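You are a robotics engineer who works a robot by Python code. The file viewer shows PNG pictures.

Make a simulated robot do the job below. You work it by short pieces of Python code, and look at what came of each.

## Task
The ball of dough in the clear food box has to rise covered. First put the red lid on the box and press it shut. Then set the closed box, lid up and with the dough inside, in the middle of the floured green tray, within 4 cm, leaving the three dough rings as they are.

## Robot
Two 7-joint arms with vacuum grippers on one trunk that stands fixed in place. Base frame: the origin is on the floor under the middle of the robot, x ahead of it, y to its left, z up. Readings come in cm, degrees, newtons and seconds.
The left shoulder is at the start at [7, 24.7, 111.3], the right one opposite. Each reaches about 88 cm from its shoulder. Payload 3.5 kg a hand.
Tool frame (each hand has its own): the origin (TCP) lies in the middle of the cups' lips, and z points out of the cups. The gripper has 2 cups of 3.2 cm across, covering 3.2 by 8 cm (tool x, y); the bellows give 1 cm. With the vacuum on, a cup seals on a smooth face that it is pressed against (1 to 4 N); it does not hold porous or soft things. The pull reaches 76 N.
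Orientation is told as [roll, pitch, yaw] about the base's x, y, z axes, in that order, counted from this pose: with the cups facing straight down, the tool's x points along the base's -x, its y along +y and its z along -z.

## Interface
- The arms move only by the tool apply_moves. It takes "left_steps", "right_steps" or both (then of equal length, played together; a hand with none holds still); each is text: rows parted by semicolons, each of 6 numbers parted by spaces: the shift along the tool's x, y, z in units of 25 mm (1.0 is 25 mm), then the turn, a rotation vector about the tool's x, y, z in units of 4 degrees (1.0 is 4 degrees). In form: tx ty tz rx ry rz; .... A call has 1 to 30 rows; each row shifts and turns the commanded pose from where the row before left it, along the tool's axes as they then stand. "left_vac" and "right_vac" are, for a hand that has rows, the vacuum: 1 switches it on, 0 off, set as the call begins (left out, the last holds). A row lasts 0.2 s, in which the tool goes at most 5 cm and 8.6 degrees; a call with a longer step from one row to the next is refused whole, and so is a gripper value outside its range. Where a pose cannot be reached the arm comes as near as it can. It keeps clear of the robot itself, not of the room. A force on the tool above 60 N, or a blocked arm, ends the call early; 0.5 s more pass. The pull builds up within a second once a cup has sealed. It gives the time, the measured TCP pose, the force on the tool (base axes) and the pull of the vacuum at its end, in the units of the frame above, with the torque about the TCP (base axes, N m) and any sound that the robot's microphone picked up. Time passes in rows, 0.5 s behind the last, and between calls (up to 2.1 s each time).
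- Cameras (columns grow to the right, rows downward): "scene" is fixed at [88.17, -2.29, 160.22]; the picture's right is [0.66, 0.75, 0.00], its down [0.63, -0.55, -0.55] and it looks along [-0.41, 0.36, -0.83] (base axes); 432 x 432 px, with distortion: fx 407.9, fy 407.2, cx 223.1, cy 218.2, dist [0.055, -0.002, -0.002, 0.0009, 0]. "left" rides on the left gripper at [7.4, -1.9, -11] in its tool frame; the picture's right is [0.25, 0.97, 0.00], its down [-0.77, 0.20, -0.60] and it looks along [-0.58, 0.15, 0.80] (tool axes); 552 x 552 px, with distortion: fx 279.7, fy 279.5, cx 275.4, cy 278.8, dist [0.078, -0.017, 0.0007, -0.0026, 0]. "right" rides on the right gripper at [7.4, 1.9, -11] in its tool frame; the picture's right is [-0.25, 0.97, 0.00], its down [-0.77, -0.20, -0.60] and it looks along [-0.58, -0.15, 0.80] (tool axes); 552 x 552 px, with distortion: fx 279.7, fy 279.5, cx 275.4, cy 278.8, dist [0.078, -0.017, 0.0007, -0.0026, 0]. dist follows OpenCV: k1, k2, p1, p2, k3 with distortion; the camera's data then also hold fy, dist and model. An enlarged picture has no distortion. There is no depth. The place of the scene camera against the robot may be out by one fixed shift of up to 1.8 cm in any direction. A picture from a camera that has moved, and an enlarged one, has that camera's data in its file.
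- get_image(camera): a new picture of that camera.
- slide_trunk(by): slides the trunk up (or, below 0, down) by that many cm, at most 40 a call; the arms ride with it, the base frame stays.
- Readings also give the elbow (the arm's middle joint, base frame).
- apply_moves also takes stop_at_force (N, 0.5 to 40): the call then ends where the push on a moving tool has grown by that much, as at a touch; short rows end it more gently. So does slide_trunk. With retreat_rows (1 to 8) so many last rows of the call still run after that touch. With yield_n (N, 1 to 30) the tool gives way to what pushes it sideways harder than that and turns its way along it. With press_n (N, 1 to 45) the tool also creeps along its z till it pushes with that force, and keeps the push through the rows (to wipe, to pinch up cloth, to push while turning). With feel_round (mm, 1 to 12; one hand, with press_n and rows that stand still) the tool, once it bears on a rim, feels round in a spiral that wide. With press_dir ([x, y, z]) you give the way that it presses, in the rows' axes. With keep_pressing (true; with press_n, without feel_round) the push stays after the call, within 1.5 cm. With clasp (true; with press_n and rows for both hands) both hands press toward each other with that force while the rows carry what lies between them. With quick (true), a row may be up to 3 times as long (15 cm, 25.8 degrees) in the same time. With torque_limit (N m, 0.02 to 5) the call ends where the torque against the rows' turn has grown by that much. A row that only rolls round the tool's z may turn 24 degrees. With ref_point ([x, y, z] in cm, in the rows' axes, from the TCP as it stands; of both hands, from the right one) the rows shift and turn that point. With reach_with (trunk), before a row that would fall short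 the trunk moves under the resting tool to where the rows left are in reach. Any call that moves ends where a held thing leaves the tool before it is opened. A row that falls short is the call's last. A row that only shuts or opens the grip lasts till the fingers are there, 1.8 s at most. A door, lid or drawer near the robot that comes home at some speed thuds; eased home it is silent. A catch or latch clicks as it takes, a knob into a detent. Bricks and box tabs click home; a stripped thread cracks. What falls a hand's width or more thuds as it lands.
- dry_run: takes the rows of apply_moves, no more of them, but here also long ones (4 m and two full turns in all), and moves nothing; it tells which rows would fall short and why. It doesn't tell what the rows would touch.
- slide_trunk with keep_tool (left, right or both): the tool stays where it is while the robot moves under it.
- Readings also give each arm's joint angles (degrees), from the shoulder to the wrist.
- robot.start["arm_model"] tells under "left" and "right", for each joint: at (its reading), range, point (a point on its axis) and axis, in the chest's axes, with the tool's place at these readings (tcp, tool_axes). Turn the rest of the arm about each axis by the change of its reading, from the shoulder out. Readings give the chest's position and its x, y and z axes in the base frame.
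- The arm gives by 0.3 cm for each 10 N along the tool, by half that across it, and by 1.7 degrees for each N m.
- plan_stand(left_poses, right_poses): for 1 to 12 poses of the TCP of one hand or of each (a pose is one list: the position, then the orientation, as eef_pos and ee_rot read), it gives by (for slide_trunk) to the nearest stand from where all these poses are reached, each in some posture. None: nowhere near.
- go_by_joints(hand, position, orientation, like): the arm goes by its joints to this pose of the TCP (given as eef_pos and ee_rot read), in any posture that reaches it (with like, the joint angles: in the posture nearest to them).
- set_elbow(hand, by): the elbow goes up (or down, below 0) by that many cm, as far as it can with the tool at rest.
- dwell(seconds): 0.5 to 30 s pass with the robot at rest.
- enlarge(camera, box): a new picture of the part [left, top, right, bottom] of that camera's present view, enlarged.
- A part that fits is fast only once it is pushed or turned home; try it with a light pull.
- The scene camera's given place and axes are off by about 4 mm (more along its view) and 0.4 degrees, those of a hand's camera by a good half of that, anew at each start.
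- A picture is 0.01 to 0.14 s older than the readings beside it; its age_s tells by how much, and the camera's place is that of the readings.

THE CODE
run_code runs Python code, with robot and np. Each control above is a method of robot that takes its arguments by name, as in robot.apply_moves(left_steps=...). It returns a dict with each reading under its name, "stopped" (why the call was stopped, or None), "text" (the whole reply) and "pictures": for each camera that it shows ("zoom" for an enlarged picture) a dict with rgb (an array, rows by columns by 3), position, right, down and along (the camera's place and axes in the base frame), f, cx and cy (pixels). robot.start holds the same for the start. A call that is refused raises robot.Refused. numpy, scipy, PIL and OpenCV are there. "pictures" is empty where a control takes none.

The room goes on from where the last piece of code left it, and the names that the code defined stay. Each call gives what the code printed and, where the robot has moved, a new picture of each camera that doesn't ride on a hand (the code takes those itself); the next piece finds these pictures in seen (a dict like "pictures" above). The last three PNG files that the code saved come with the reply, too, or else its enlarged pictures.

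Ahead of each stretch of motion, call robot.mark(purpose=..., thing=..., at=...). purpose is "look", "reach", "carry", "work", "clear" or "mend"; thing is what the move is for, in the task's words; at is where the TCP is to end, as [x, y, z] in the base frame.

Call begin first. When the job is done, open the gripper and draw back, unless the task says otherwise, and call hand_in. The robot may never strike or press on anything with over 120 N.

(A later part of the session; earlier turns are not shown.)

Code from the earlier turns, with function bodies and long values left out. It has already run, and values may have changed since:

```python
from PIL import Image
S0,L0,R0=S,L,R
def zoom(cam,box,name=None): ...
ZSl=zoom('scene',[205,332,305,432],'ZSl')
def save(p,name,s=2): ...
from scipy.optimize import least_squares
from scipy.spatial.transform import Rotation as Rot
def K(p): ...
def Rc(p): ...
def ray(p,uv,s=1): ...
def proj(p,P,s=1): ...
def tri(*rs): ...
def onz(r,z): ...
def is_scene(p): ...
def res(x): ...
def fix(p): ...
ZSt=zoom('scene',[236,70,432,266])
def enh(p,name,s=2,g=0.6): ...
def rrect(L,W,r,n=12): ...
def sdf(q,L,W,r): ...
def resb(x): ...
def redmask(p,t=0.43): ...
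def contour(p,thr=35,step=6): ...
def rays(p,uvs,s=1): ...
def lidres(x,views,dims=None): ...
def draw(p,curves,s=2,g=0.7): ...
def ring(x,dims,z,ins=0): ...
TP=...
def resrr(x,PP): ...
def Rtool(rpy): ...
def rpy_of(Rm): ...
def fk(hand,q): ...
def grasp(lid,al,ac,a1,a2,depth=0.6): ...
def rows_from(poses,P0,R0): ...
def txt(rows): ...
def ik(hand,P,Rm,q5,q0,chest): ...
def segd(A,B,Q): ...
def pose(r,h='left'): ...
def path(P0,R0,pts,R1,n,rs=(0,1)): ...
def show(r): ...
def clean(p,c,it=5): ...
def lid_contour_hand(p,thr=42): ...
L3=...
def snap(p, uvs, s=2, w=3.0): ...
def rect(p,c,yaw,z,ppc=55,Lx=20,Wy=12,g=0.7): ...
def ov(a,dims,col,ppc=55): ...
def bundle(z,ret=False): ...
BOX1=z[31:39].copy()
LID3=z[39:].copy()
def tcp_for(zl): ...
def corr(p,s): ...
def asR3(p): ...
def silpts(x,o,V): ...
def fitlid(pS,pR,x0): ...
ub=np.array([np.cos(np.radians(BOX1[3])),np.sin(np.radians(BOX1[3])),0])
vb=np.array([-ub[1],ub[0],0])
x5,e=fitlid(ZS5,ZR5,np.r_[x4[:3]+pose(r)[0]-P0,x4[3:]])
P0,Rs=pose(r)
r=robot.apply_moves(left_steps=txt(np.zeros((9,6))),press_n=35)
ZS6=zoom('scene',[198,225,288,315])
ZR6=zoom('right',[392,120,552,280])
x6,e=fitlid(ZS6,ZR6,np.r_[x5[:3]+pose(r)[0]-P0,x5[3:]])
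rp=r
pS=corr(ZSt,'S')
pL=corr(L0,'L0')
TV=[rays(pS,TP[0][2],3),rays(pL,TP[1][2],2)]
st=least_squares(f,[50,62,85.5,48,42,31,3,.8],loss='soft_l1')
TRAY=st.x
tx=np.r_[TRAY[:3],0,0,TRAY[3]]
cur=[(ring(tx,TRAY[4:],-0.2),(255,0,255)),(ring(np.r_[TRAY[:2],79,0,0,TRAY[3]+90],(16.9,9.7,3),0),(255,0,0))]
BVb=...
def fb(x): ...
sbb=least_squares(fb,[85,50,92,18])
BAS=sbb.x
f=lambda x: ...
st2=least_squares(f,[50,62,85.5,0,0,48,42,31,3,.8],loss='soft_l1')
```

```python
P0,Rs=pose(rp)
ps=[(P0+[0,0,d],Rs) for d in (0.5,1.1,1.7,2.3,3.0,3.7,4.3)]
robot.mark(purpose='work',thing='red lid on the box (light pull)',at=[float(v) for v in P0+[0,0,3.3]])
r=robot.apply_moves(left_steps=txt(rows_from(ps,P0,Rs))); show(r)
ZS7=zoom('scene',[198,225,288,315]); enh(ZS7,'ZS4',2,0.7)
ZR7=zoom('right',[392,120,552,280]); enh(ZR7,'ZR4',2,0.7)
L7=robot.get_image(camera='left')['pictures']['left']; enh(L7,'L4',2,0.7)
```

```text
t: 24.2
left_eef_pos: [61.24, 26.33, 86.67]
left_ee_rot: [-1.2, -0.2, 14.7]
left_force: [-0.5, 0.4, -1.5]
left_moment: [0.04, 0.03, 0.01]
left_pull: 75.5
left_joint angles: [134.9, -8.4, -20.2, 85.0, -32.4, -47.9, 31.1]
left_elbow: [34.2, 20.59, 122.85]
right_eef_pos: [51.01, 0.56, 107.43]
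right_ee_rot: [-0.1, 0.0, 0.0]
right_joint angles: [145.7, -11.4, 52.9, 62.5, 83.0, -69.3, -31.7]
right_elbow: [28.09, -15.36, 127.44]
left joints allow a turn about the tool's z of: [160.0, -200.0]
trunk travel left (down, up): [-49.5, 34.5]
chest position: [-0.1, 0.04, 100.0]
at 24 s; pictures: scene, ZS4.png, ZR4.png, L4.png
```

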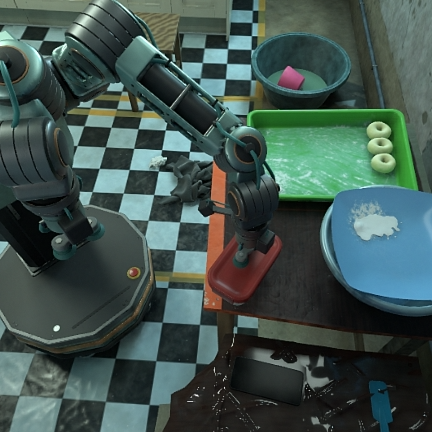

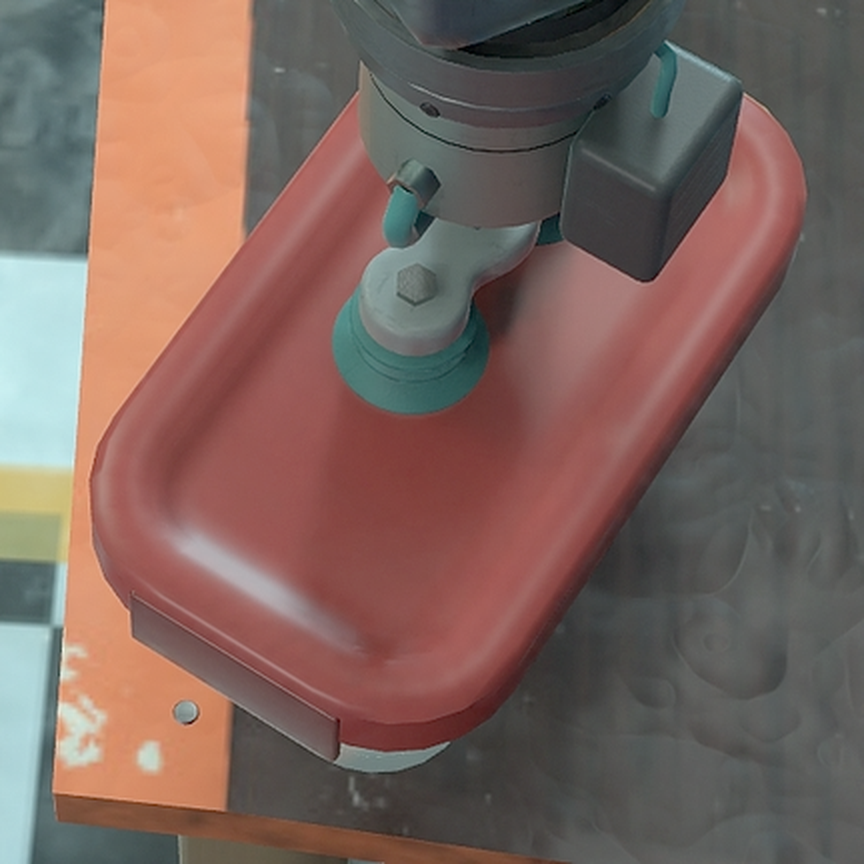

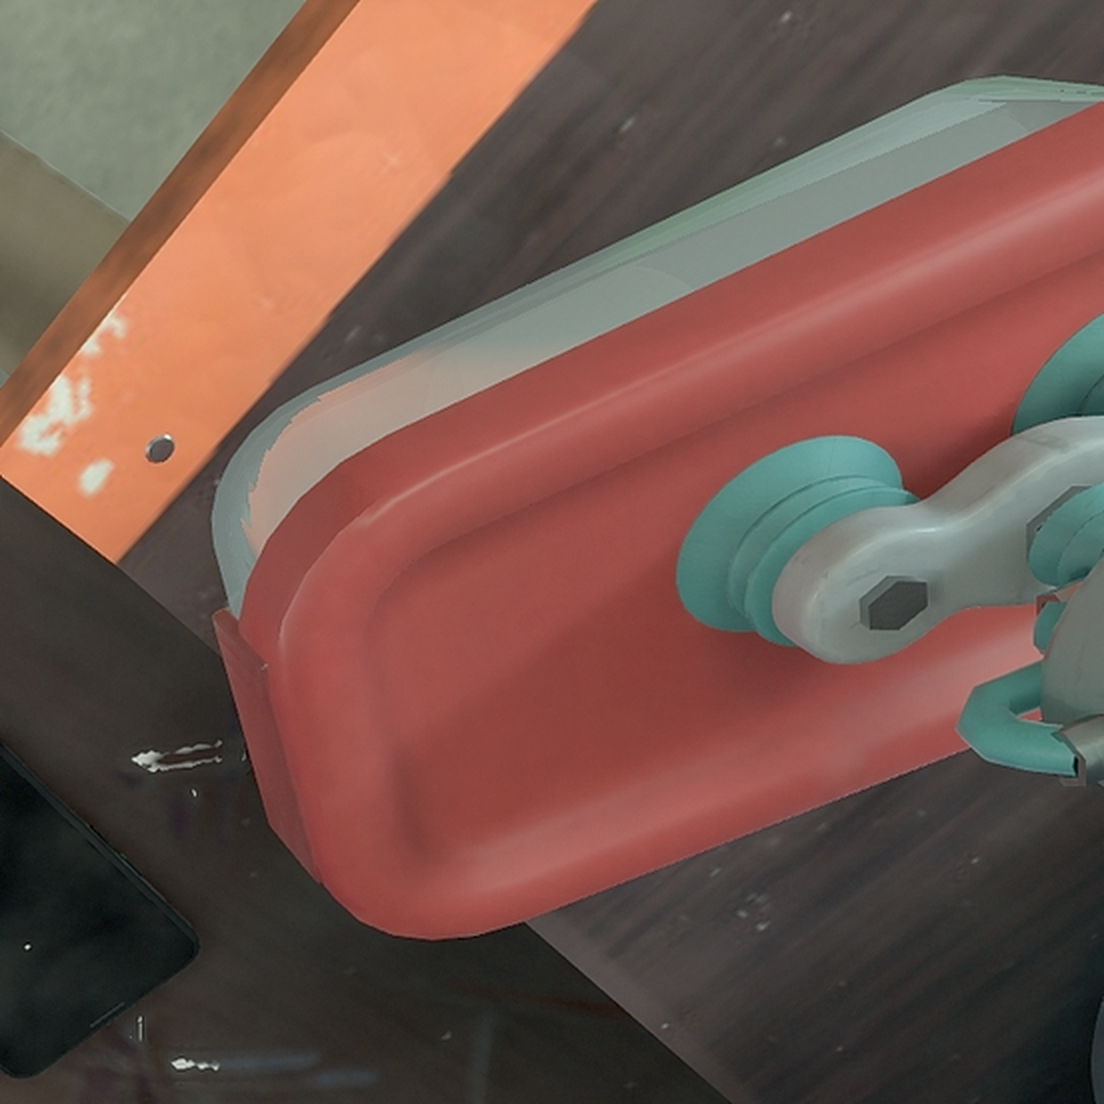

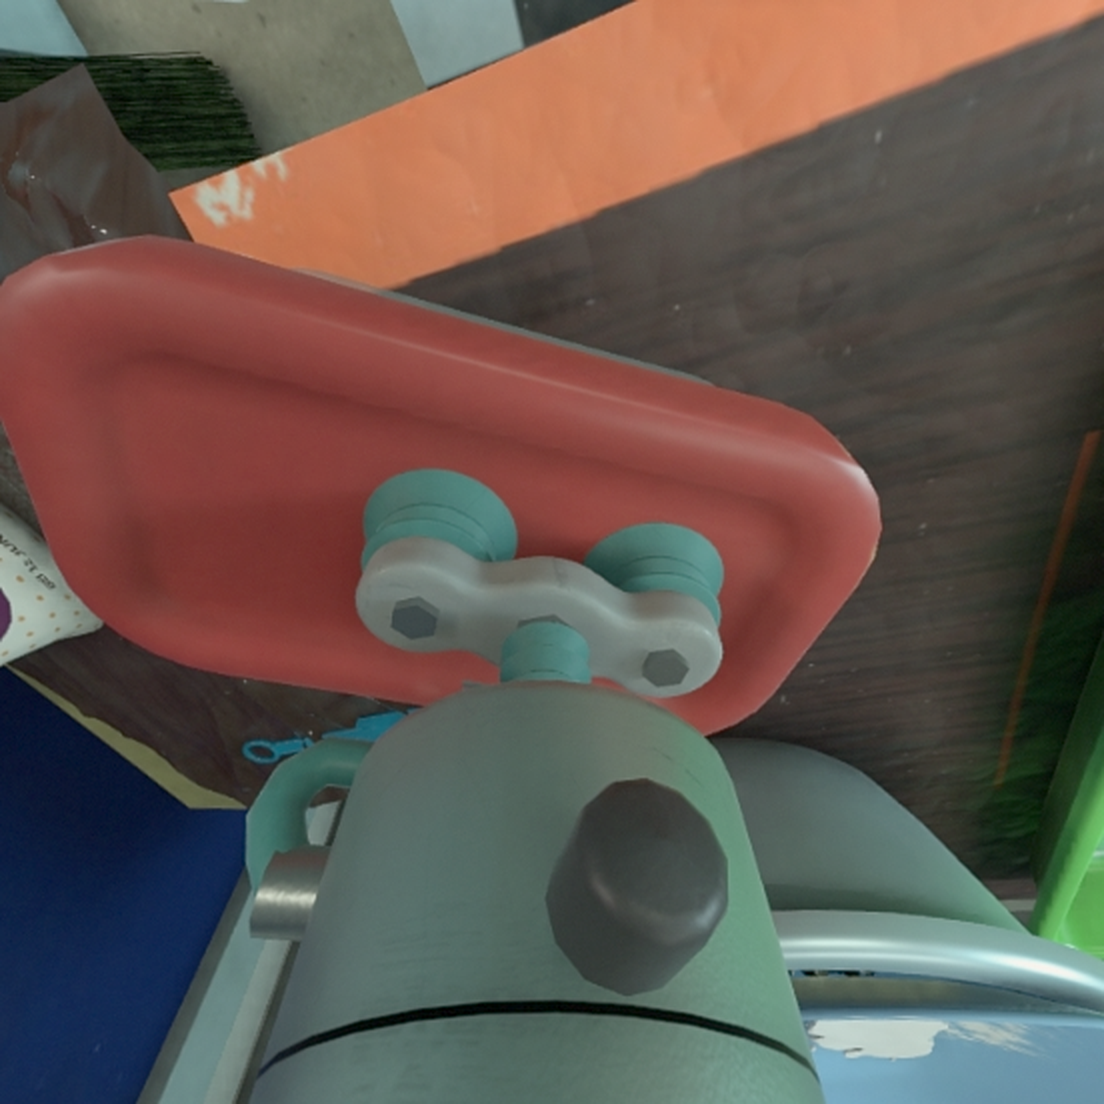

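```python
P0,Rs=pose(r)
Rz=Rot.from_euler('z',28,degrees=True).as_matrix()
Rn=Rz@Rs; offs=Rz@np.r_[P0[:2]-BOX1[:2],0]
Pd=np.array([51.6,63.5,84.2])+offs
ps=path(P0,Rs,[[60,28,91],[54.5,39,93.5],[51,54,93],Pd+[0,-0.8,6],Pd+[0,0,1.5]],Rn,22,(0.1,0.9))
rows=rows_from(ps,P0,Rs); print(np.linalg.norm(rows[:,:3],axis=1).max()*2.5,np.linalg.norm(rows[:,3:],axis=1).max()*4,Pd)
bx=np.r_[BOX1[:2],P0[2]+1.4,0,0,BOX1[3]]
bp=np.vstack([(ring(bx,(17.3,9.8,3),zz)-P0)@Rs for zz in (0,-3,-6.8)])
def dense(Q,n=20): return np.vstack([np.linspace(a,b,n) for a,b in zip(Q,np.roll(Q,-1,0))])
trim=dense(ring(np.r_[TRAY[:2],83.7,0,0,TRAY[3]],(40,29,2),0))
print([round(float(np.linalg.norm((P+bp@Rm.T)[:,None]-trim[None],axis=2).min()),1) for P,Rm in ps])
print([round(float(min(np.linalg.norm((P+bp@Rm.T)[:,:2]-BAS[:2],axis=1).min()-BAS[3],np.linalg.norm((P+bp@Rm.T)[:,:2]-[64.4,49.1],axis=1).min())),1) for P,Rm in ps])
d=robot.dry_run(left_steps=txt(rows)); print(d['text'])
if d['text'].startswith('every'):
    robot.mark(purpose='carry',thing='closed box',at=[float(v) for v in Pd])
    r=robot.apply_moves(left_steps=txt(rows)); show(r)
    if not r['stopped'] and r['left_pull']>60:
        P0,Rs=pose(r)
        ps=[(P0-[0,0,0.25*k],Rs) for k in range(1,11)]
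        r=robot.apply_moves(left_steps=txt(rows_from(ps,P0,Rs)),stop_at_force=4); show(r)
    ZS8=zoom('scene',[236,70,432,266]); enh(ZS8,'ZS4',2,0.8)
    L8=robot.get_image(camera='left')['pictures']['left']; enh(L8,'L4',2,0.8)
```

```text
3.4804885497522022 2.490509669782503 [50.02 64.53 84.2 ]
[11.1, 10.8, 10.3, 9.6, 8.7, 7.1, 5.3, 4.2, 4.4, 4.4, 5.4, 4.7, 4.1, 3.8, 3.5, 4.3, 5.2, 5.5, 5.8, 5.9, 5.7, 5.6]
[7.1, 7.1, 7.0, 6.9, 6.8, 6.6, 6.6, 6.9, 7.5, 6.4, 5.3, 4.8, 4.3, 4.3, 5.7, 6.8, 7.6, 8.0, 8.1, 8.2, 8.2, 8.2]
every row is in reach
t: 29.1
left_eef_pos: [50.12, 64.6, 85.72]
left_ee_rot: [-1.2, -0.6, 42.4]
left_force: [-0.1, 0.4, -1.6]
left_moment: [0.02, 0.09, 0.0]
left_pull: 75.9
left_joint angles: [134.3, 26.9, -44.0, 72.6, -29.1, -53.5, 18.4]
left_elbow: [30.55, 42.91, 120.1]
right_eef_pos: [51.02, 0.55, 107.41]
right_ee_rot: [-0.1, 0.0, 0.0]
right_joint angles: [145.7, -11.3, 53.0, 62.6, 83.0, -69.2, -31.6]
right_elbow: [28.09, -15.36, 127.44]
left joints allow a turn about the tool's z of: [220.0, -220.0]
trunk travel left (down, up): [-49.5, 34.5]
chest position: [-0.1, 0.03, 100.0]
t: 31.2
left_eef_pos: [50.2, 64.48, 84.28]
left_ee_rot: [-1.2, -0.8, 42.5]
left_force: [0.4, -0.4, -0.9]
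left_moment: [0.03, -0.02, 0.0]
left_pull: 75.4
left_joint angles: [133.1, 27.2, -43.6, 73.2, -28.9, -51.8, 18.1]
left_elbow: [30.96, 42.76, 119.36]
right_eef_pos: [51.01, 0.54, 107.41]
right_ee_rot: [-0.1, 0.0, 0.0]
right_joint angles: [145.7, -11.4, 53.0, 62.6, 83.0, -69.2, -31.6]
right_elbow: [28.09, -15.36, 127.44]
left joints allow a turn about the tool's z of: [220.0, -220.0]
trunk travel left (down, up): [-49.5, 34.5]
chest position: [-0.11, 0.01, 100.0]
stopped in row 8 (left hand): the force on the tool changed by as much as was asked; the commanded pose now lies on the row's line, as far along as the tool got
at 31 s; pictures: scene, ZS4.png, L4.png
```

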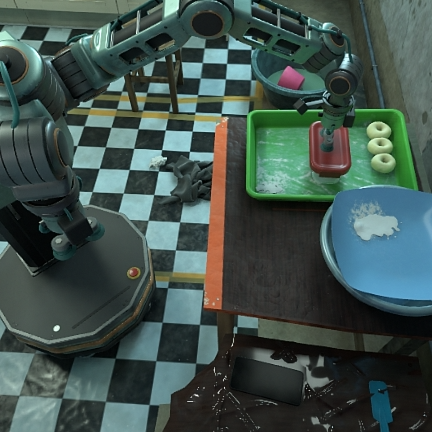

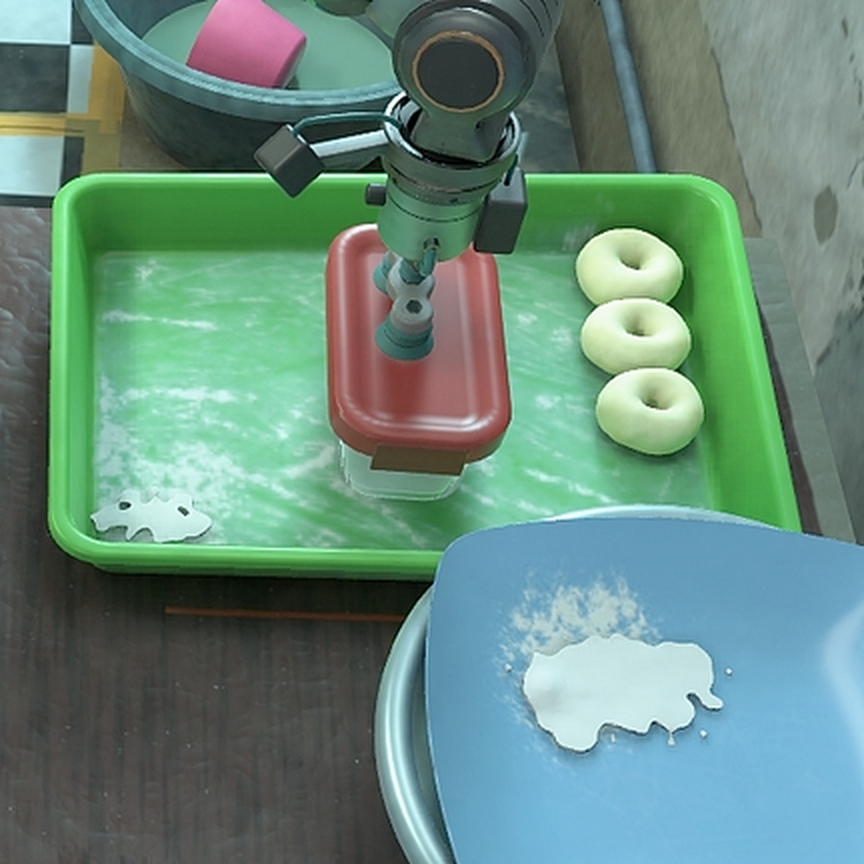

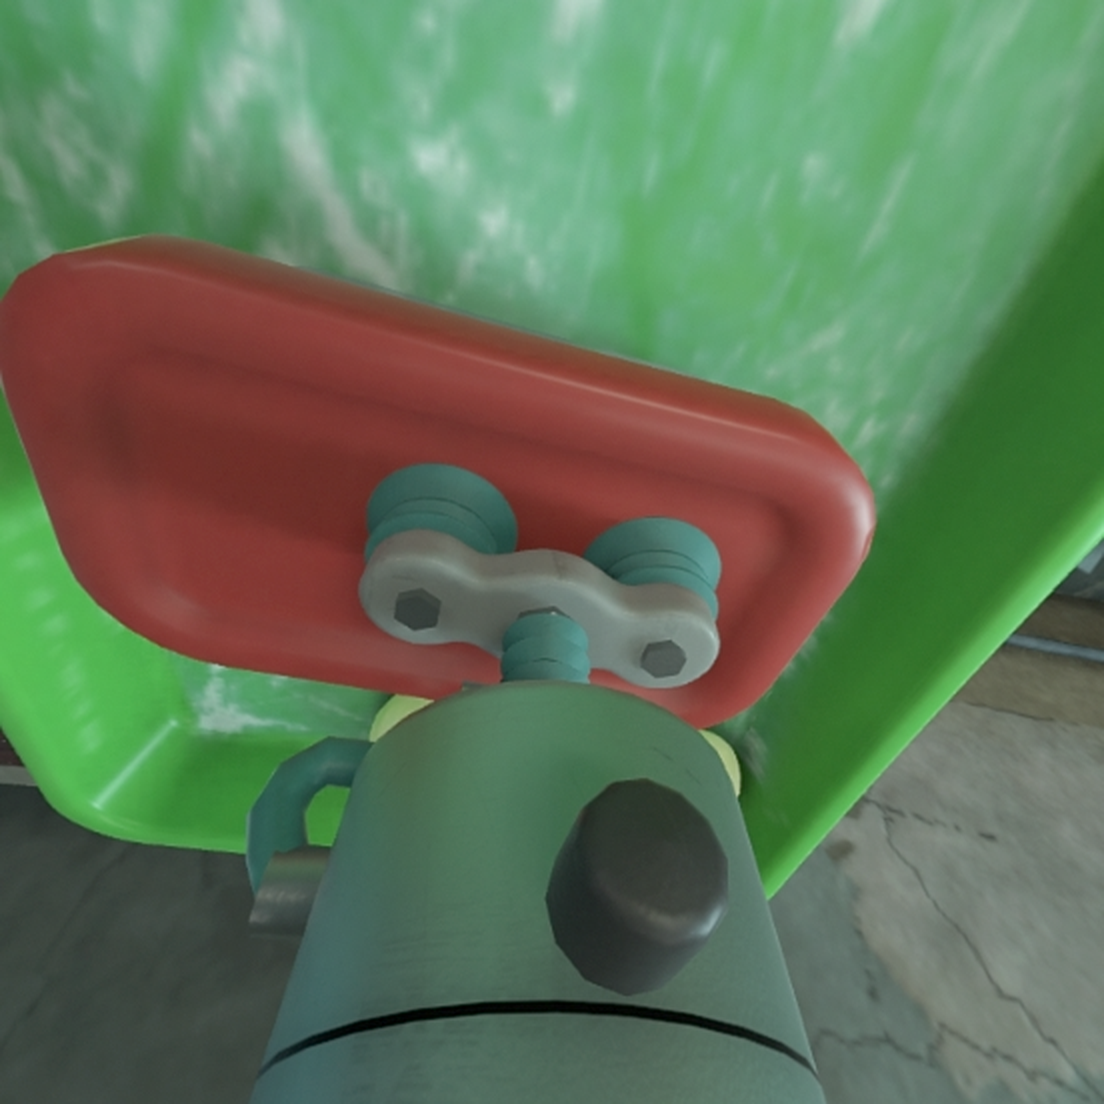

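```python
P0,Rs=pose(r)
Pe=P0+[-9,-9,15]
robot.mark(purpose='clear',thing='closed box',at=[float(v) for v in Pe])
r=robot.apply_moves(left_steps=txt(np.zeros((2,6))),left_vac=0); print(r['left_pull'],r['left_force'],r.get('heard'))
if r['left_pull']<2:
    ps=path(P0,Rs,[P0+[0,0,4],Pe],Rs,10)
    r=robot.apply_moves(left_steps=txt(rows_from(ps,P0,Rs))); show(r)
ZS9=zoom('scene',[236,70,432,266]); L9=robot.get_image(camera='left')['pictures']['left']; enh(L9,'L4',2,0.8)
ZS10=zoom('scene',[290,112,370,192]); enh(ZS10,'a',2,0.8)
p=corr(ZS10,'S'); c=contour(ZS10,15,6)
s=least_squares(lambda y:lidres(np.r_[y[:2],85.6,0,0,y[2]],[rays(p,c)],LID3[6:])/0.05,[51.6,63.5,133],loss='cauchy'); print(s.x,np.linalg.norm(s.x[:2]-TRAY[:2]))
ZS11=zoom('scene',[205,332,305,432])
Image.fromarray(np.vstack([np.hstack([ZSt['rgb'],ZS9['rgb']]),np.hstack([ZSl['rgb'],ZS11['rgb']])])).save('b.png')
```

```text
0.2 [0.2, -0.3, 0.9] None
t: 34.4
left_eef_pos: [41.08, 55.54, 99.27]
left_ee_rot: [-1.3, -0.7, 42.5]
left_force: [0.0, 0.0, -0.3]
left_moment: [-0.03, 0.03, -0.05]
left_pull: 0.0
left_joint angles: [156.9, 7.7, -54.7, 98.5, -30.5, -57.4, 15.3]
left_elbow: [22.53, 32.06, 131.43]
right_eef_pos: [51.02, 0.6, 107.4]
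right_ee_rot: [-0.1, 0.0, 0.0]
right_joint angles: [145.7, -11.4, 53.0, 62.6, 83.0, -69.2, -31.6]
right_elbow: [28.09, -15.36, 127.44]
left joints allow a turn about the tool's z of: [210.0, -180.0]
trunk travel left (down, up): [-49.5, 34.5]
chest position: [-0.1, 0.07, 100.0]
[ 51.83  63.19 133.01] 0.2502121757496527
at 34 s; pictures: scene, L4.png, a.png, b.png
```

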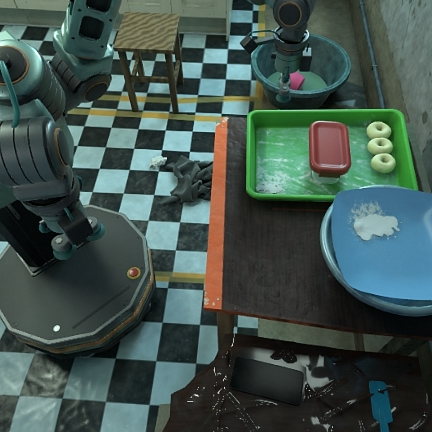

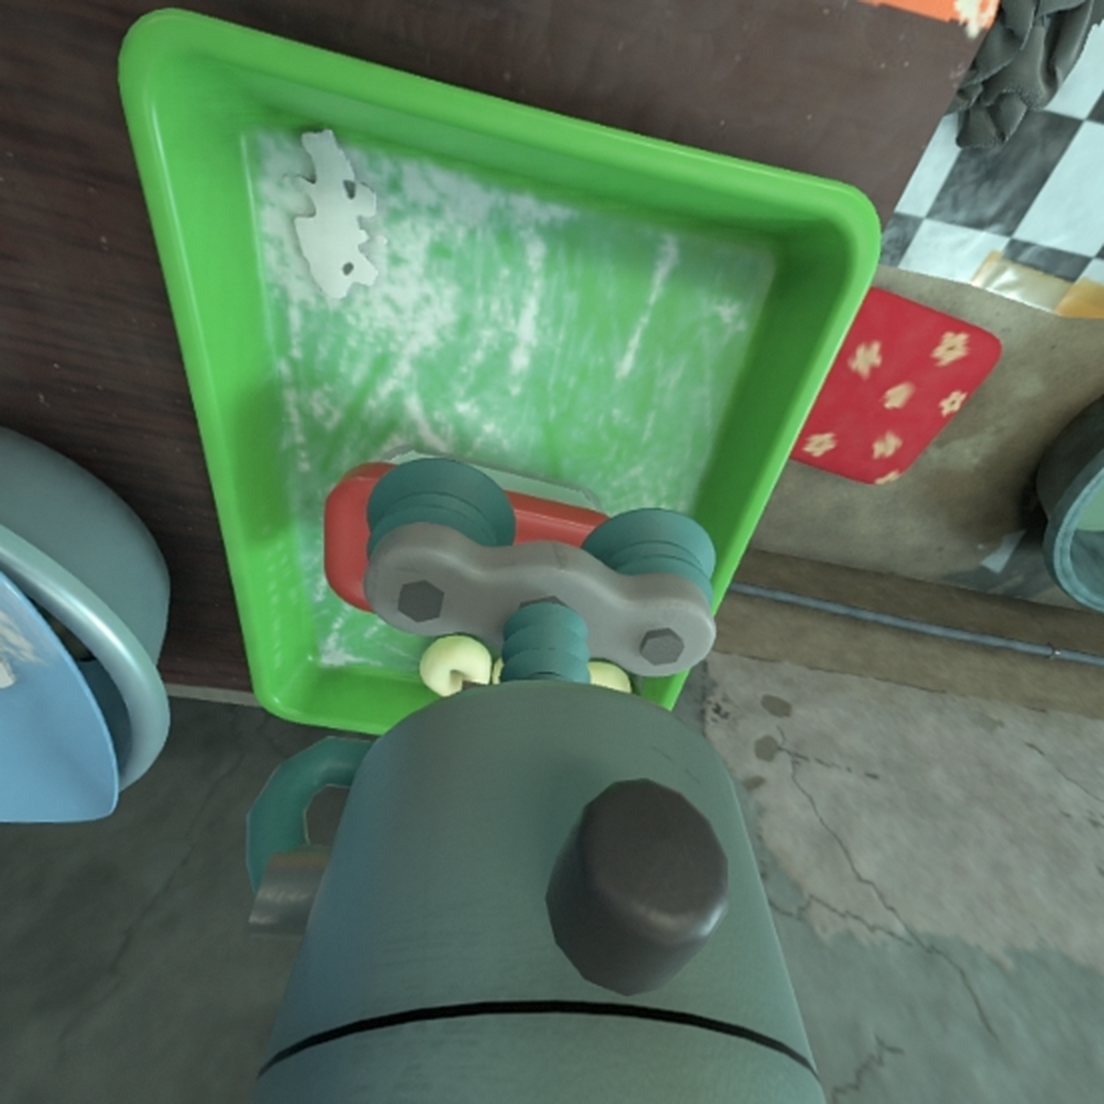

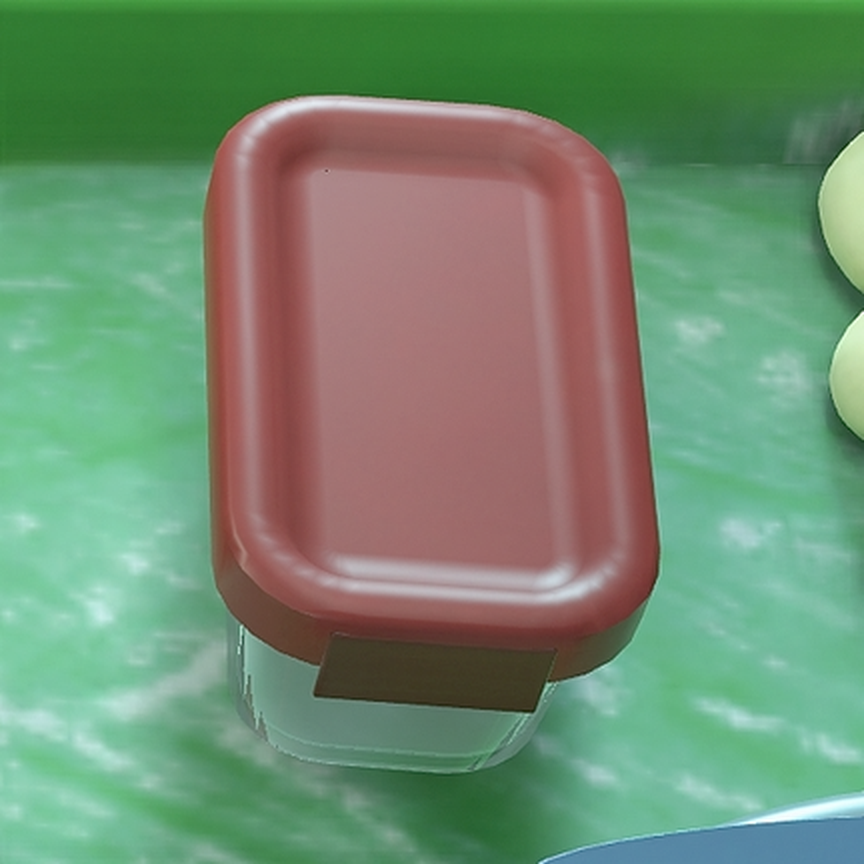

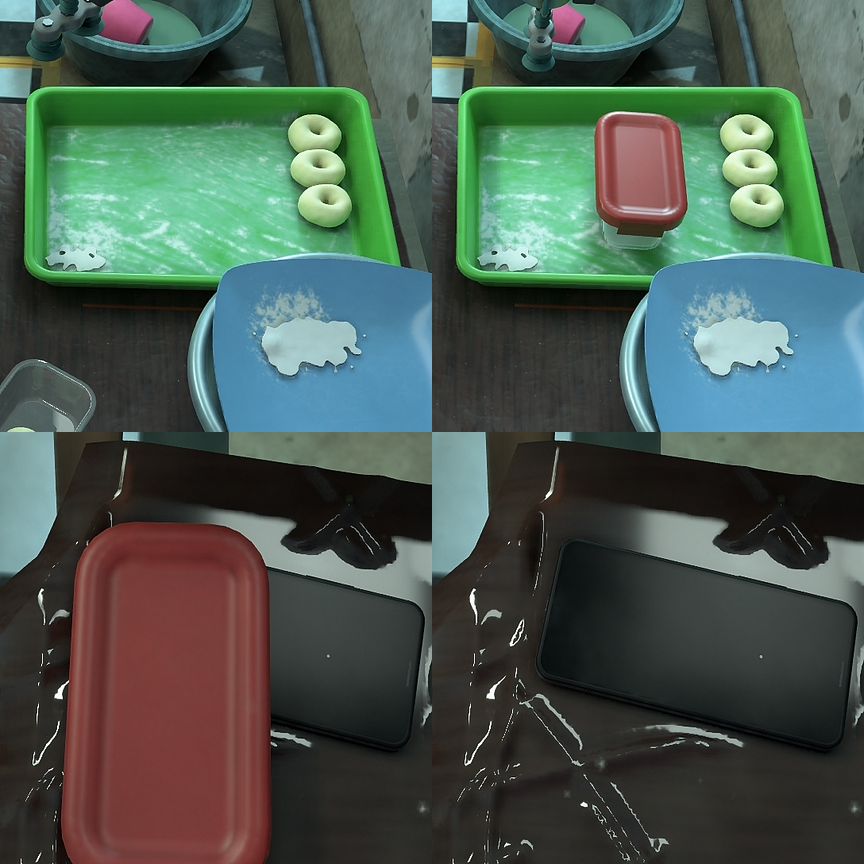

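Request:
hand_in()

```text
Handed in.
```

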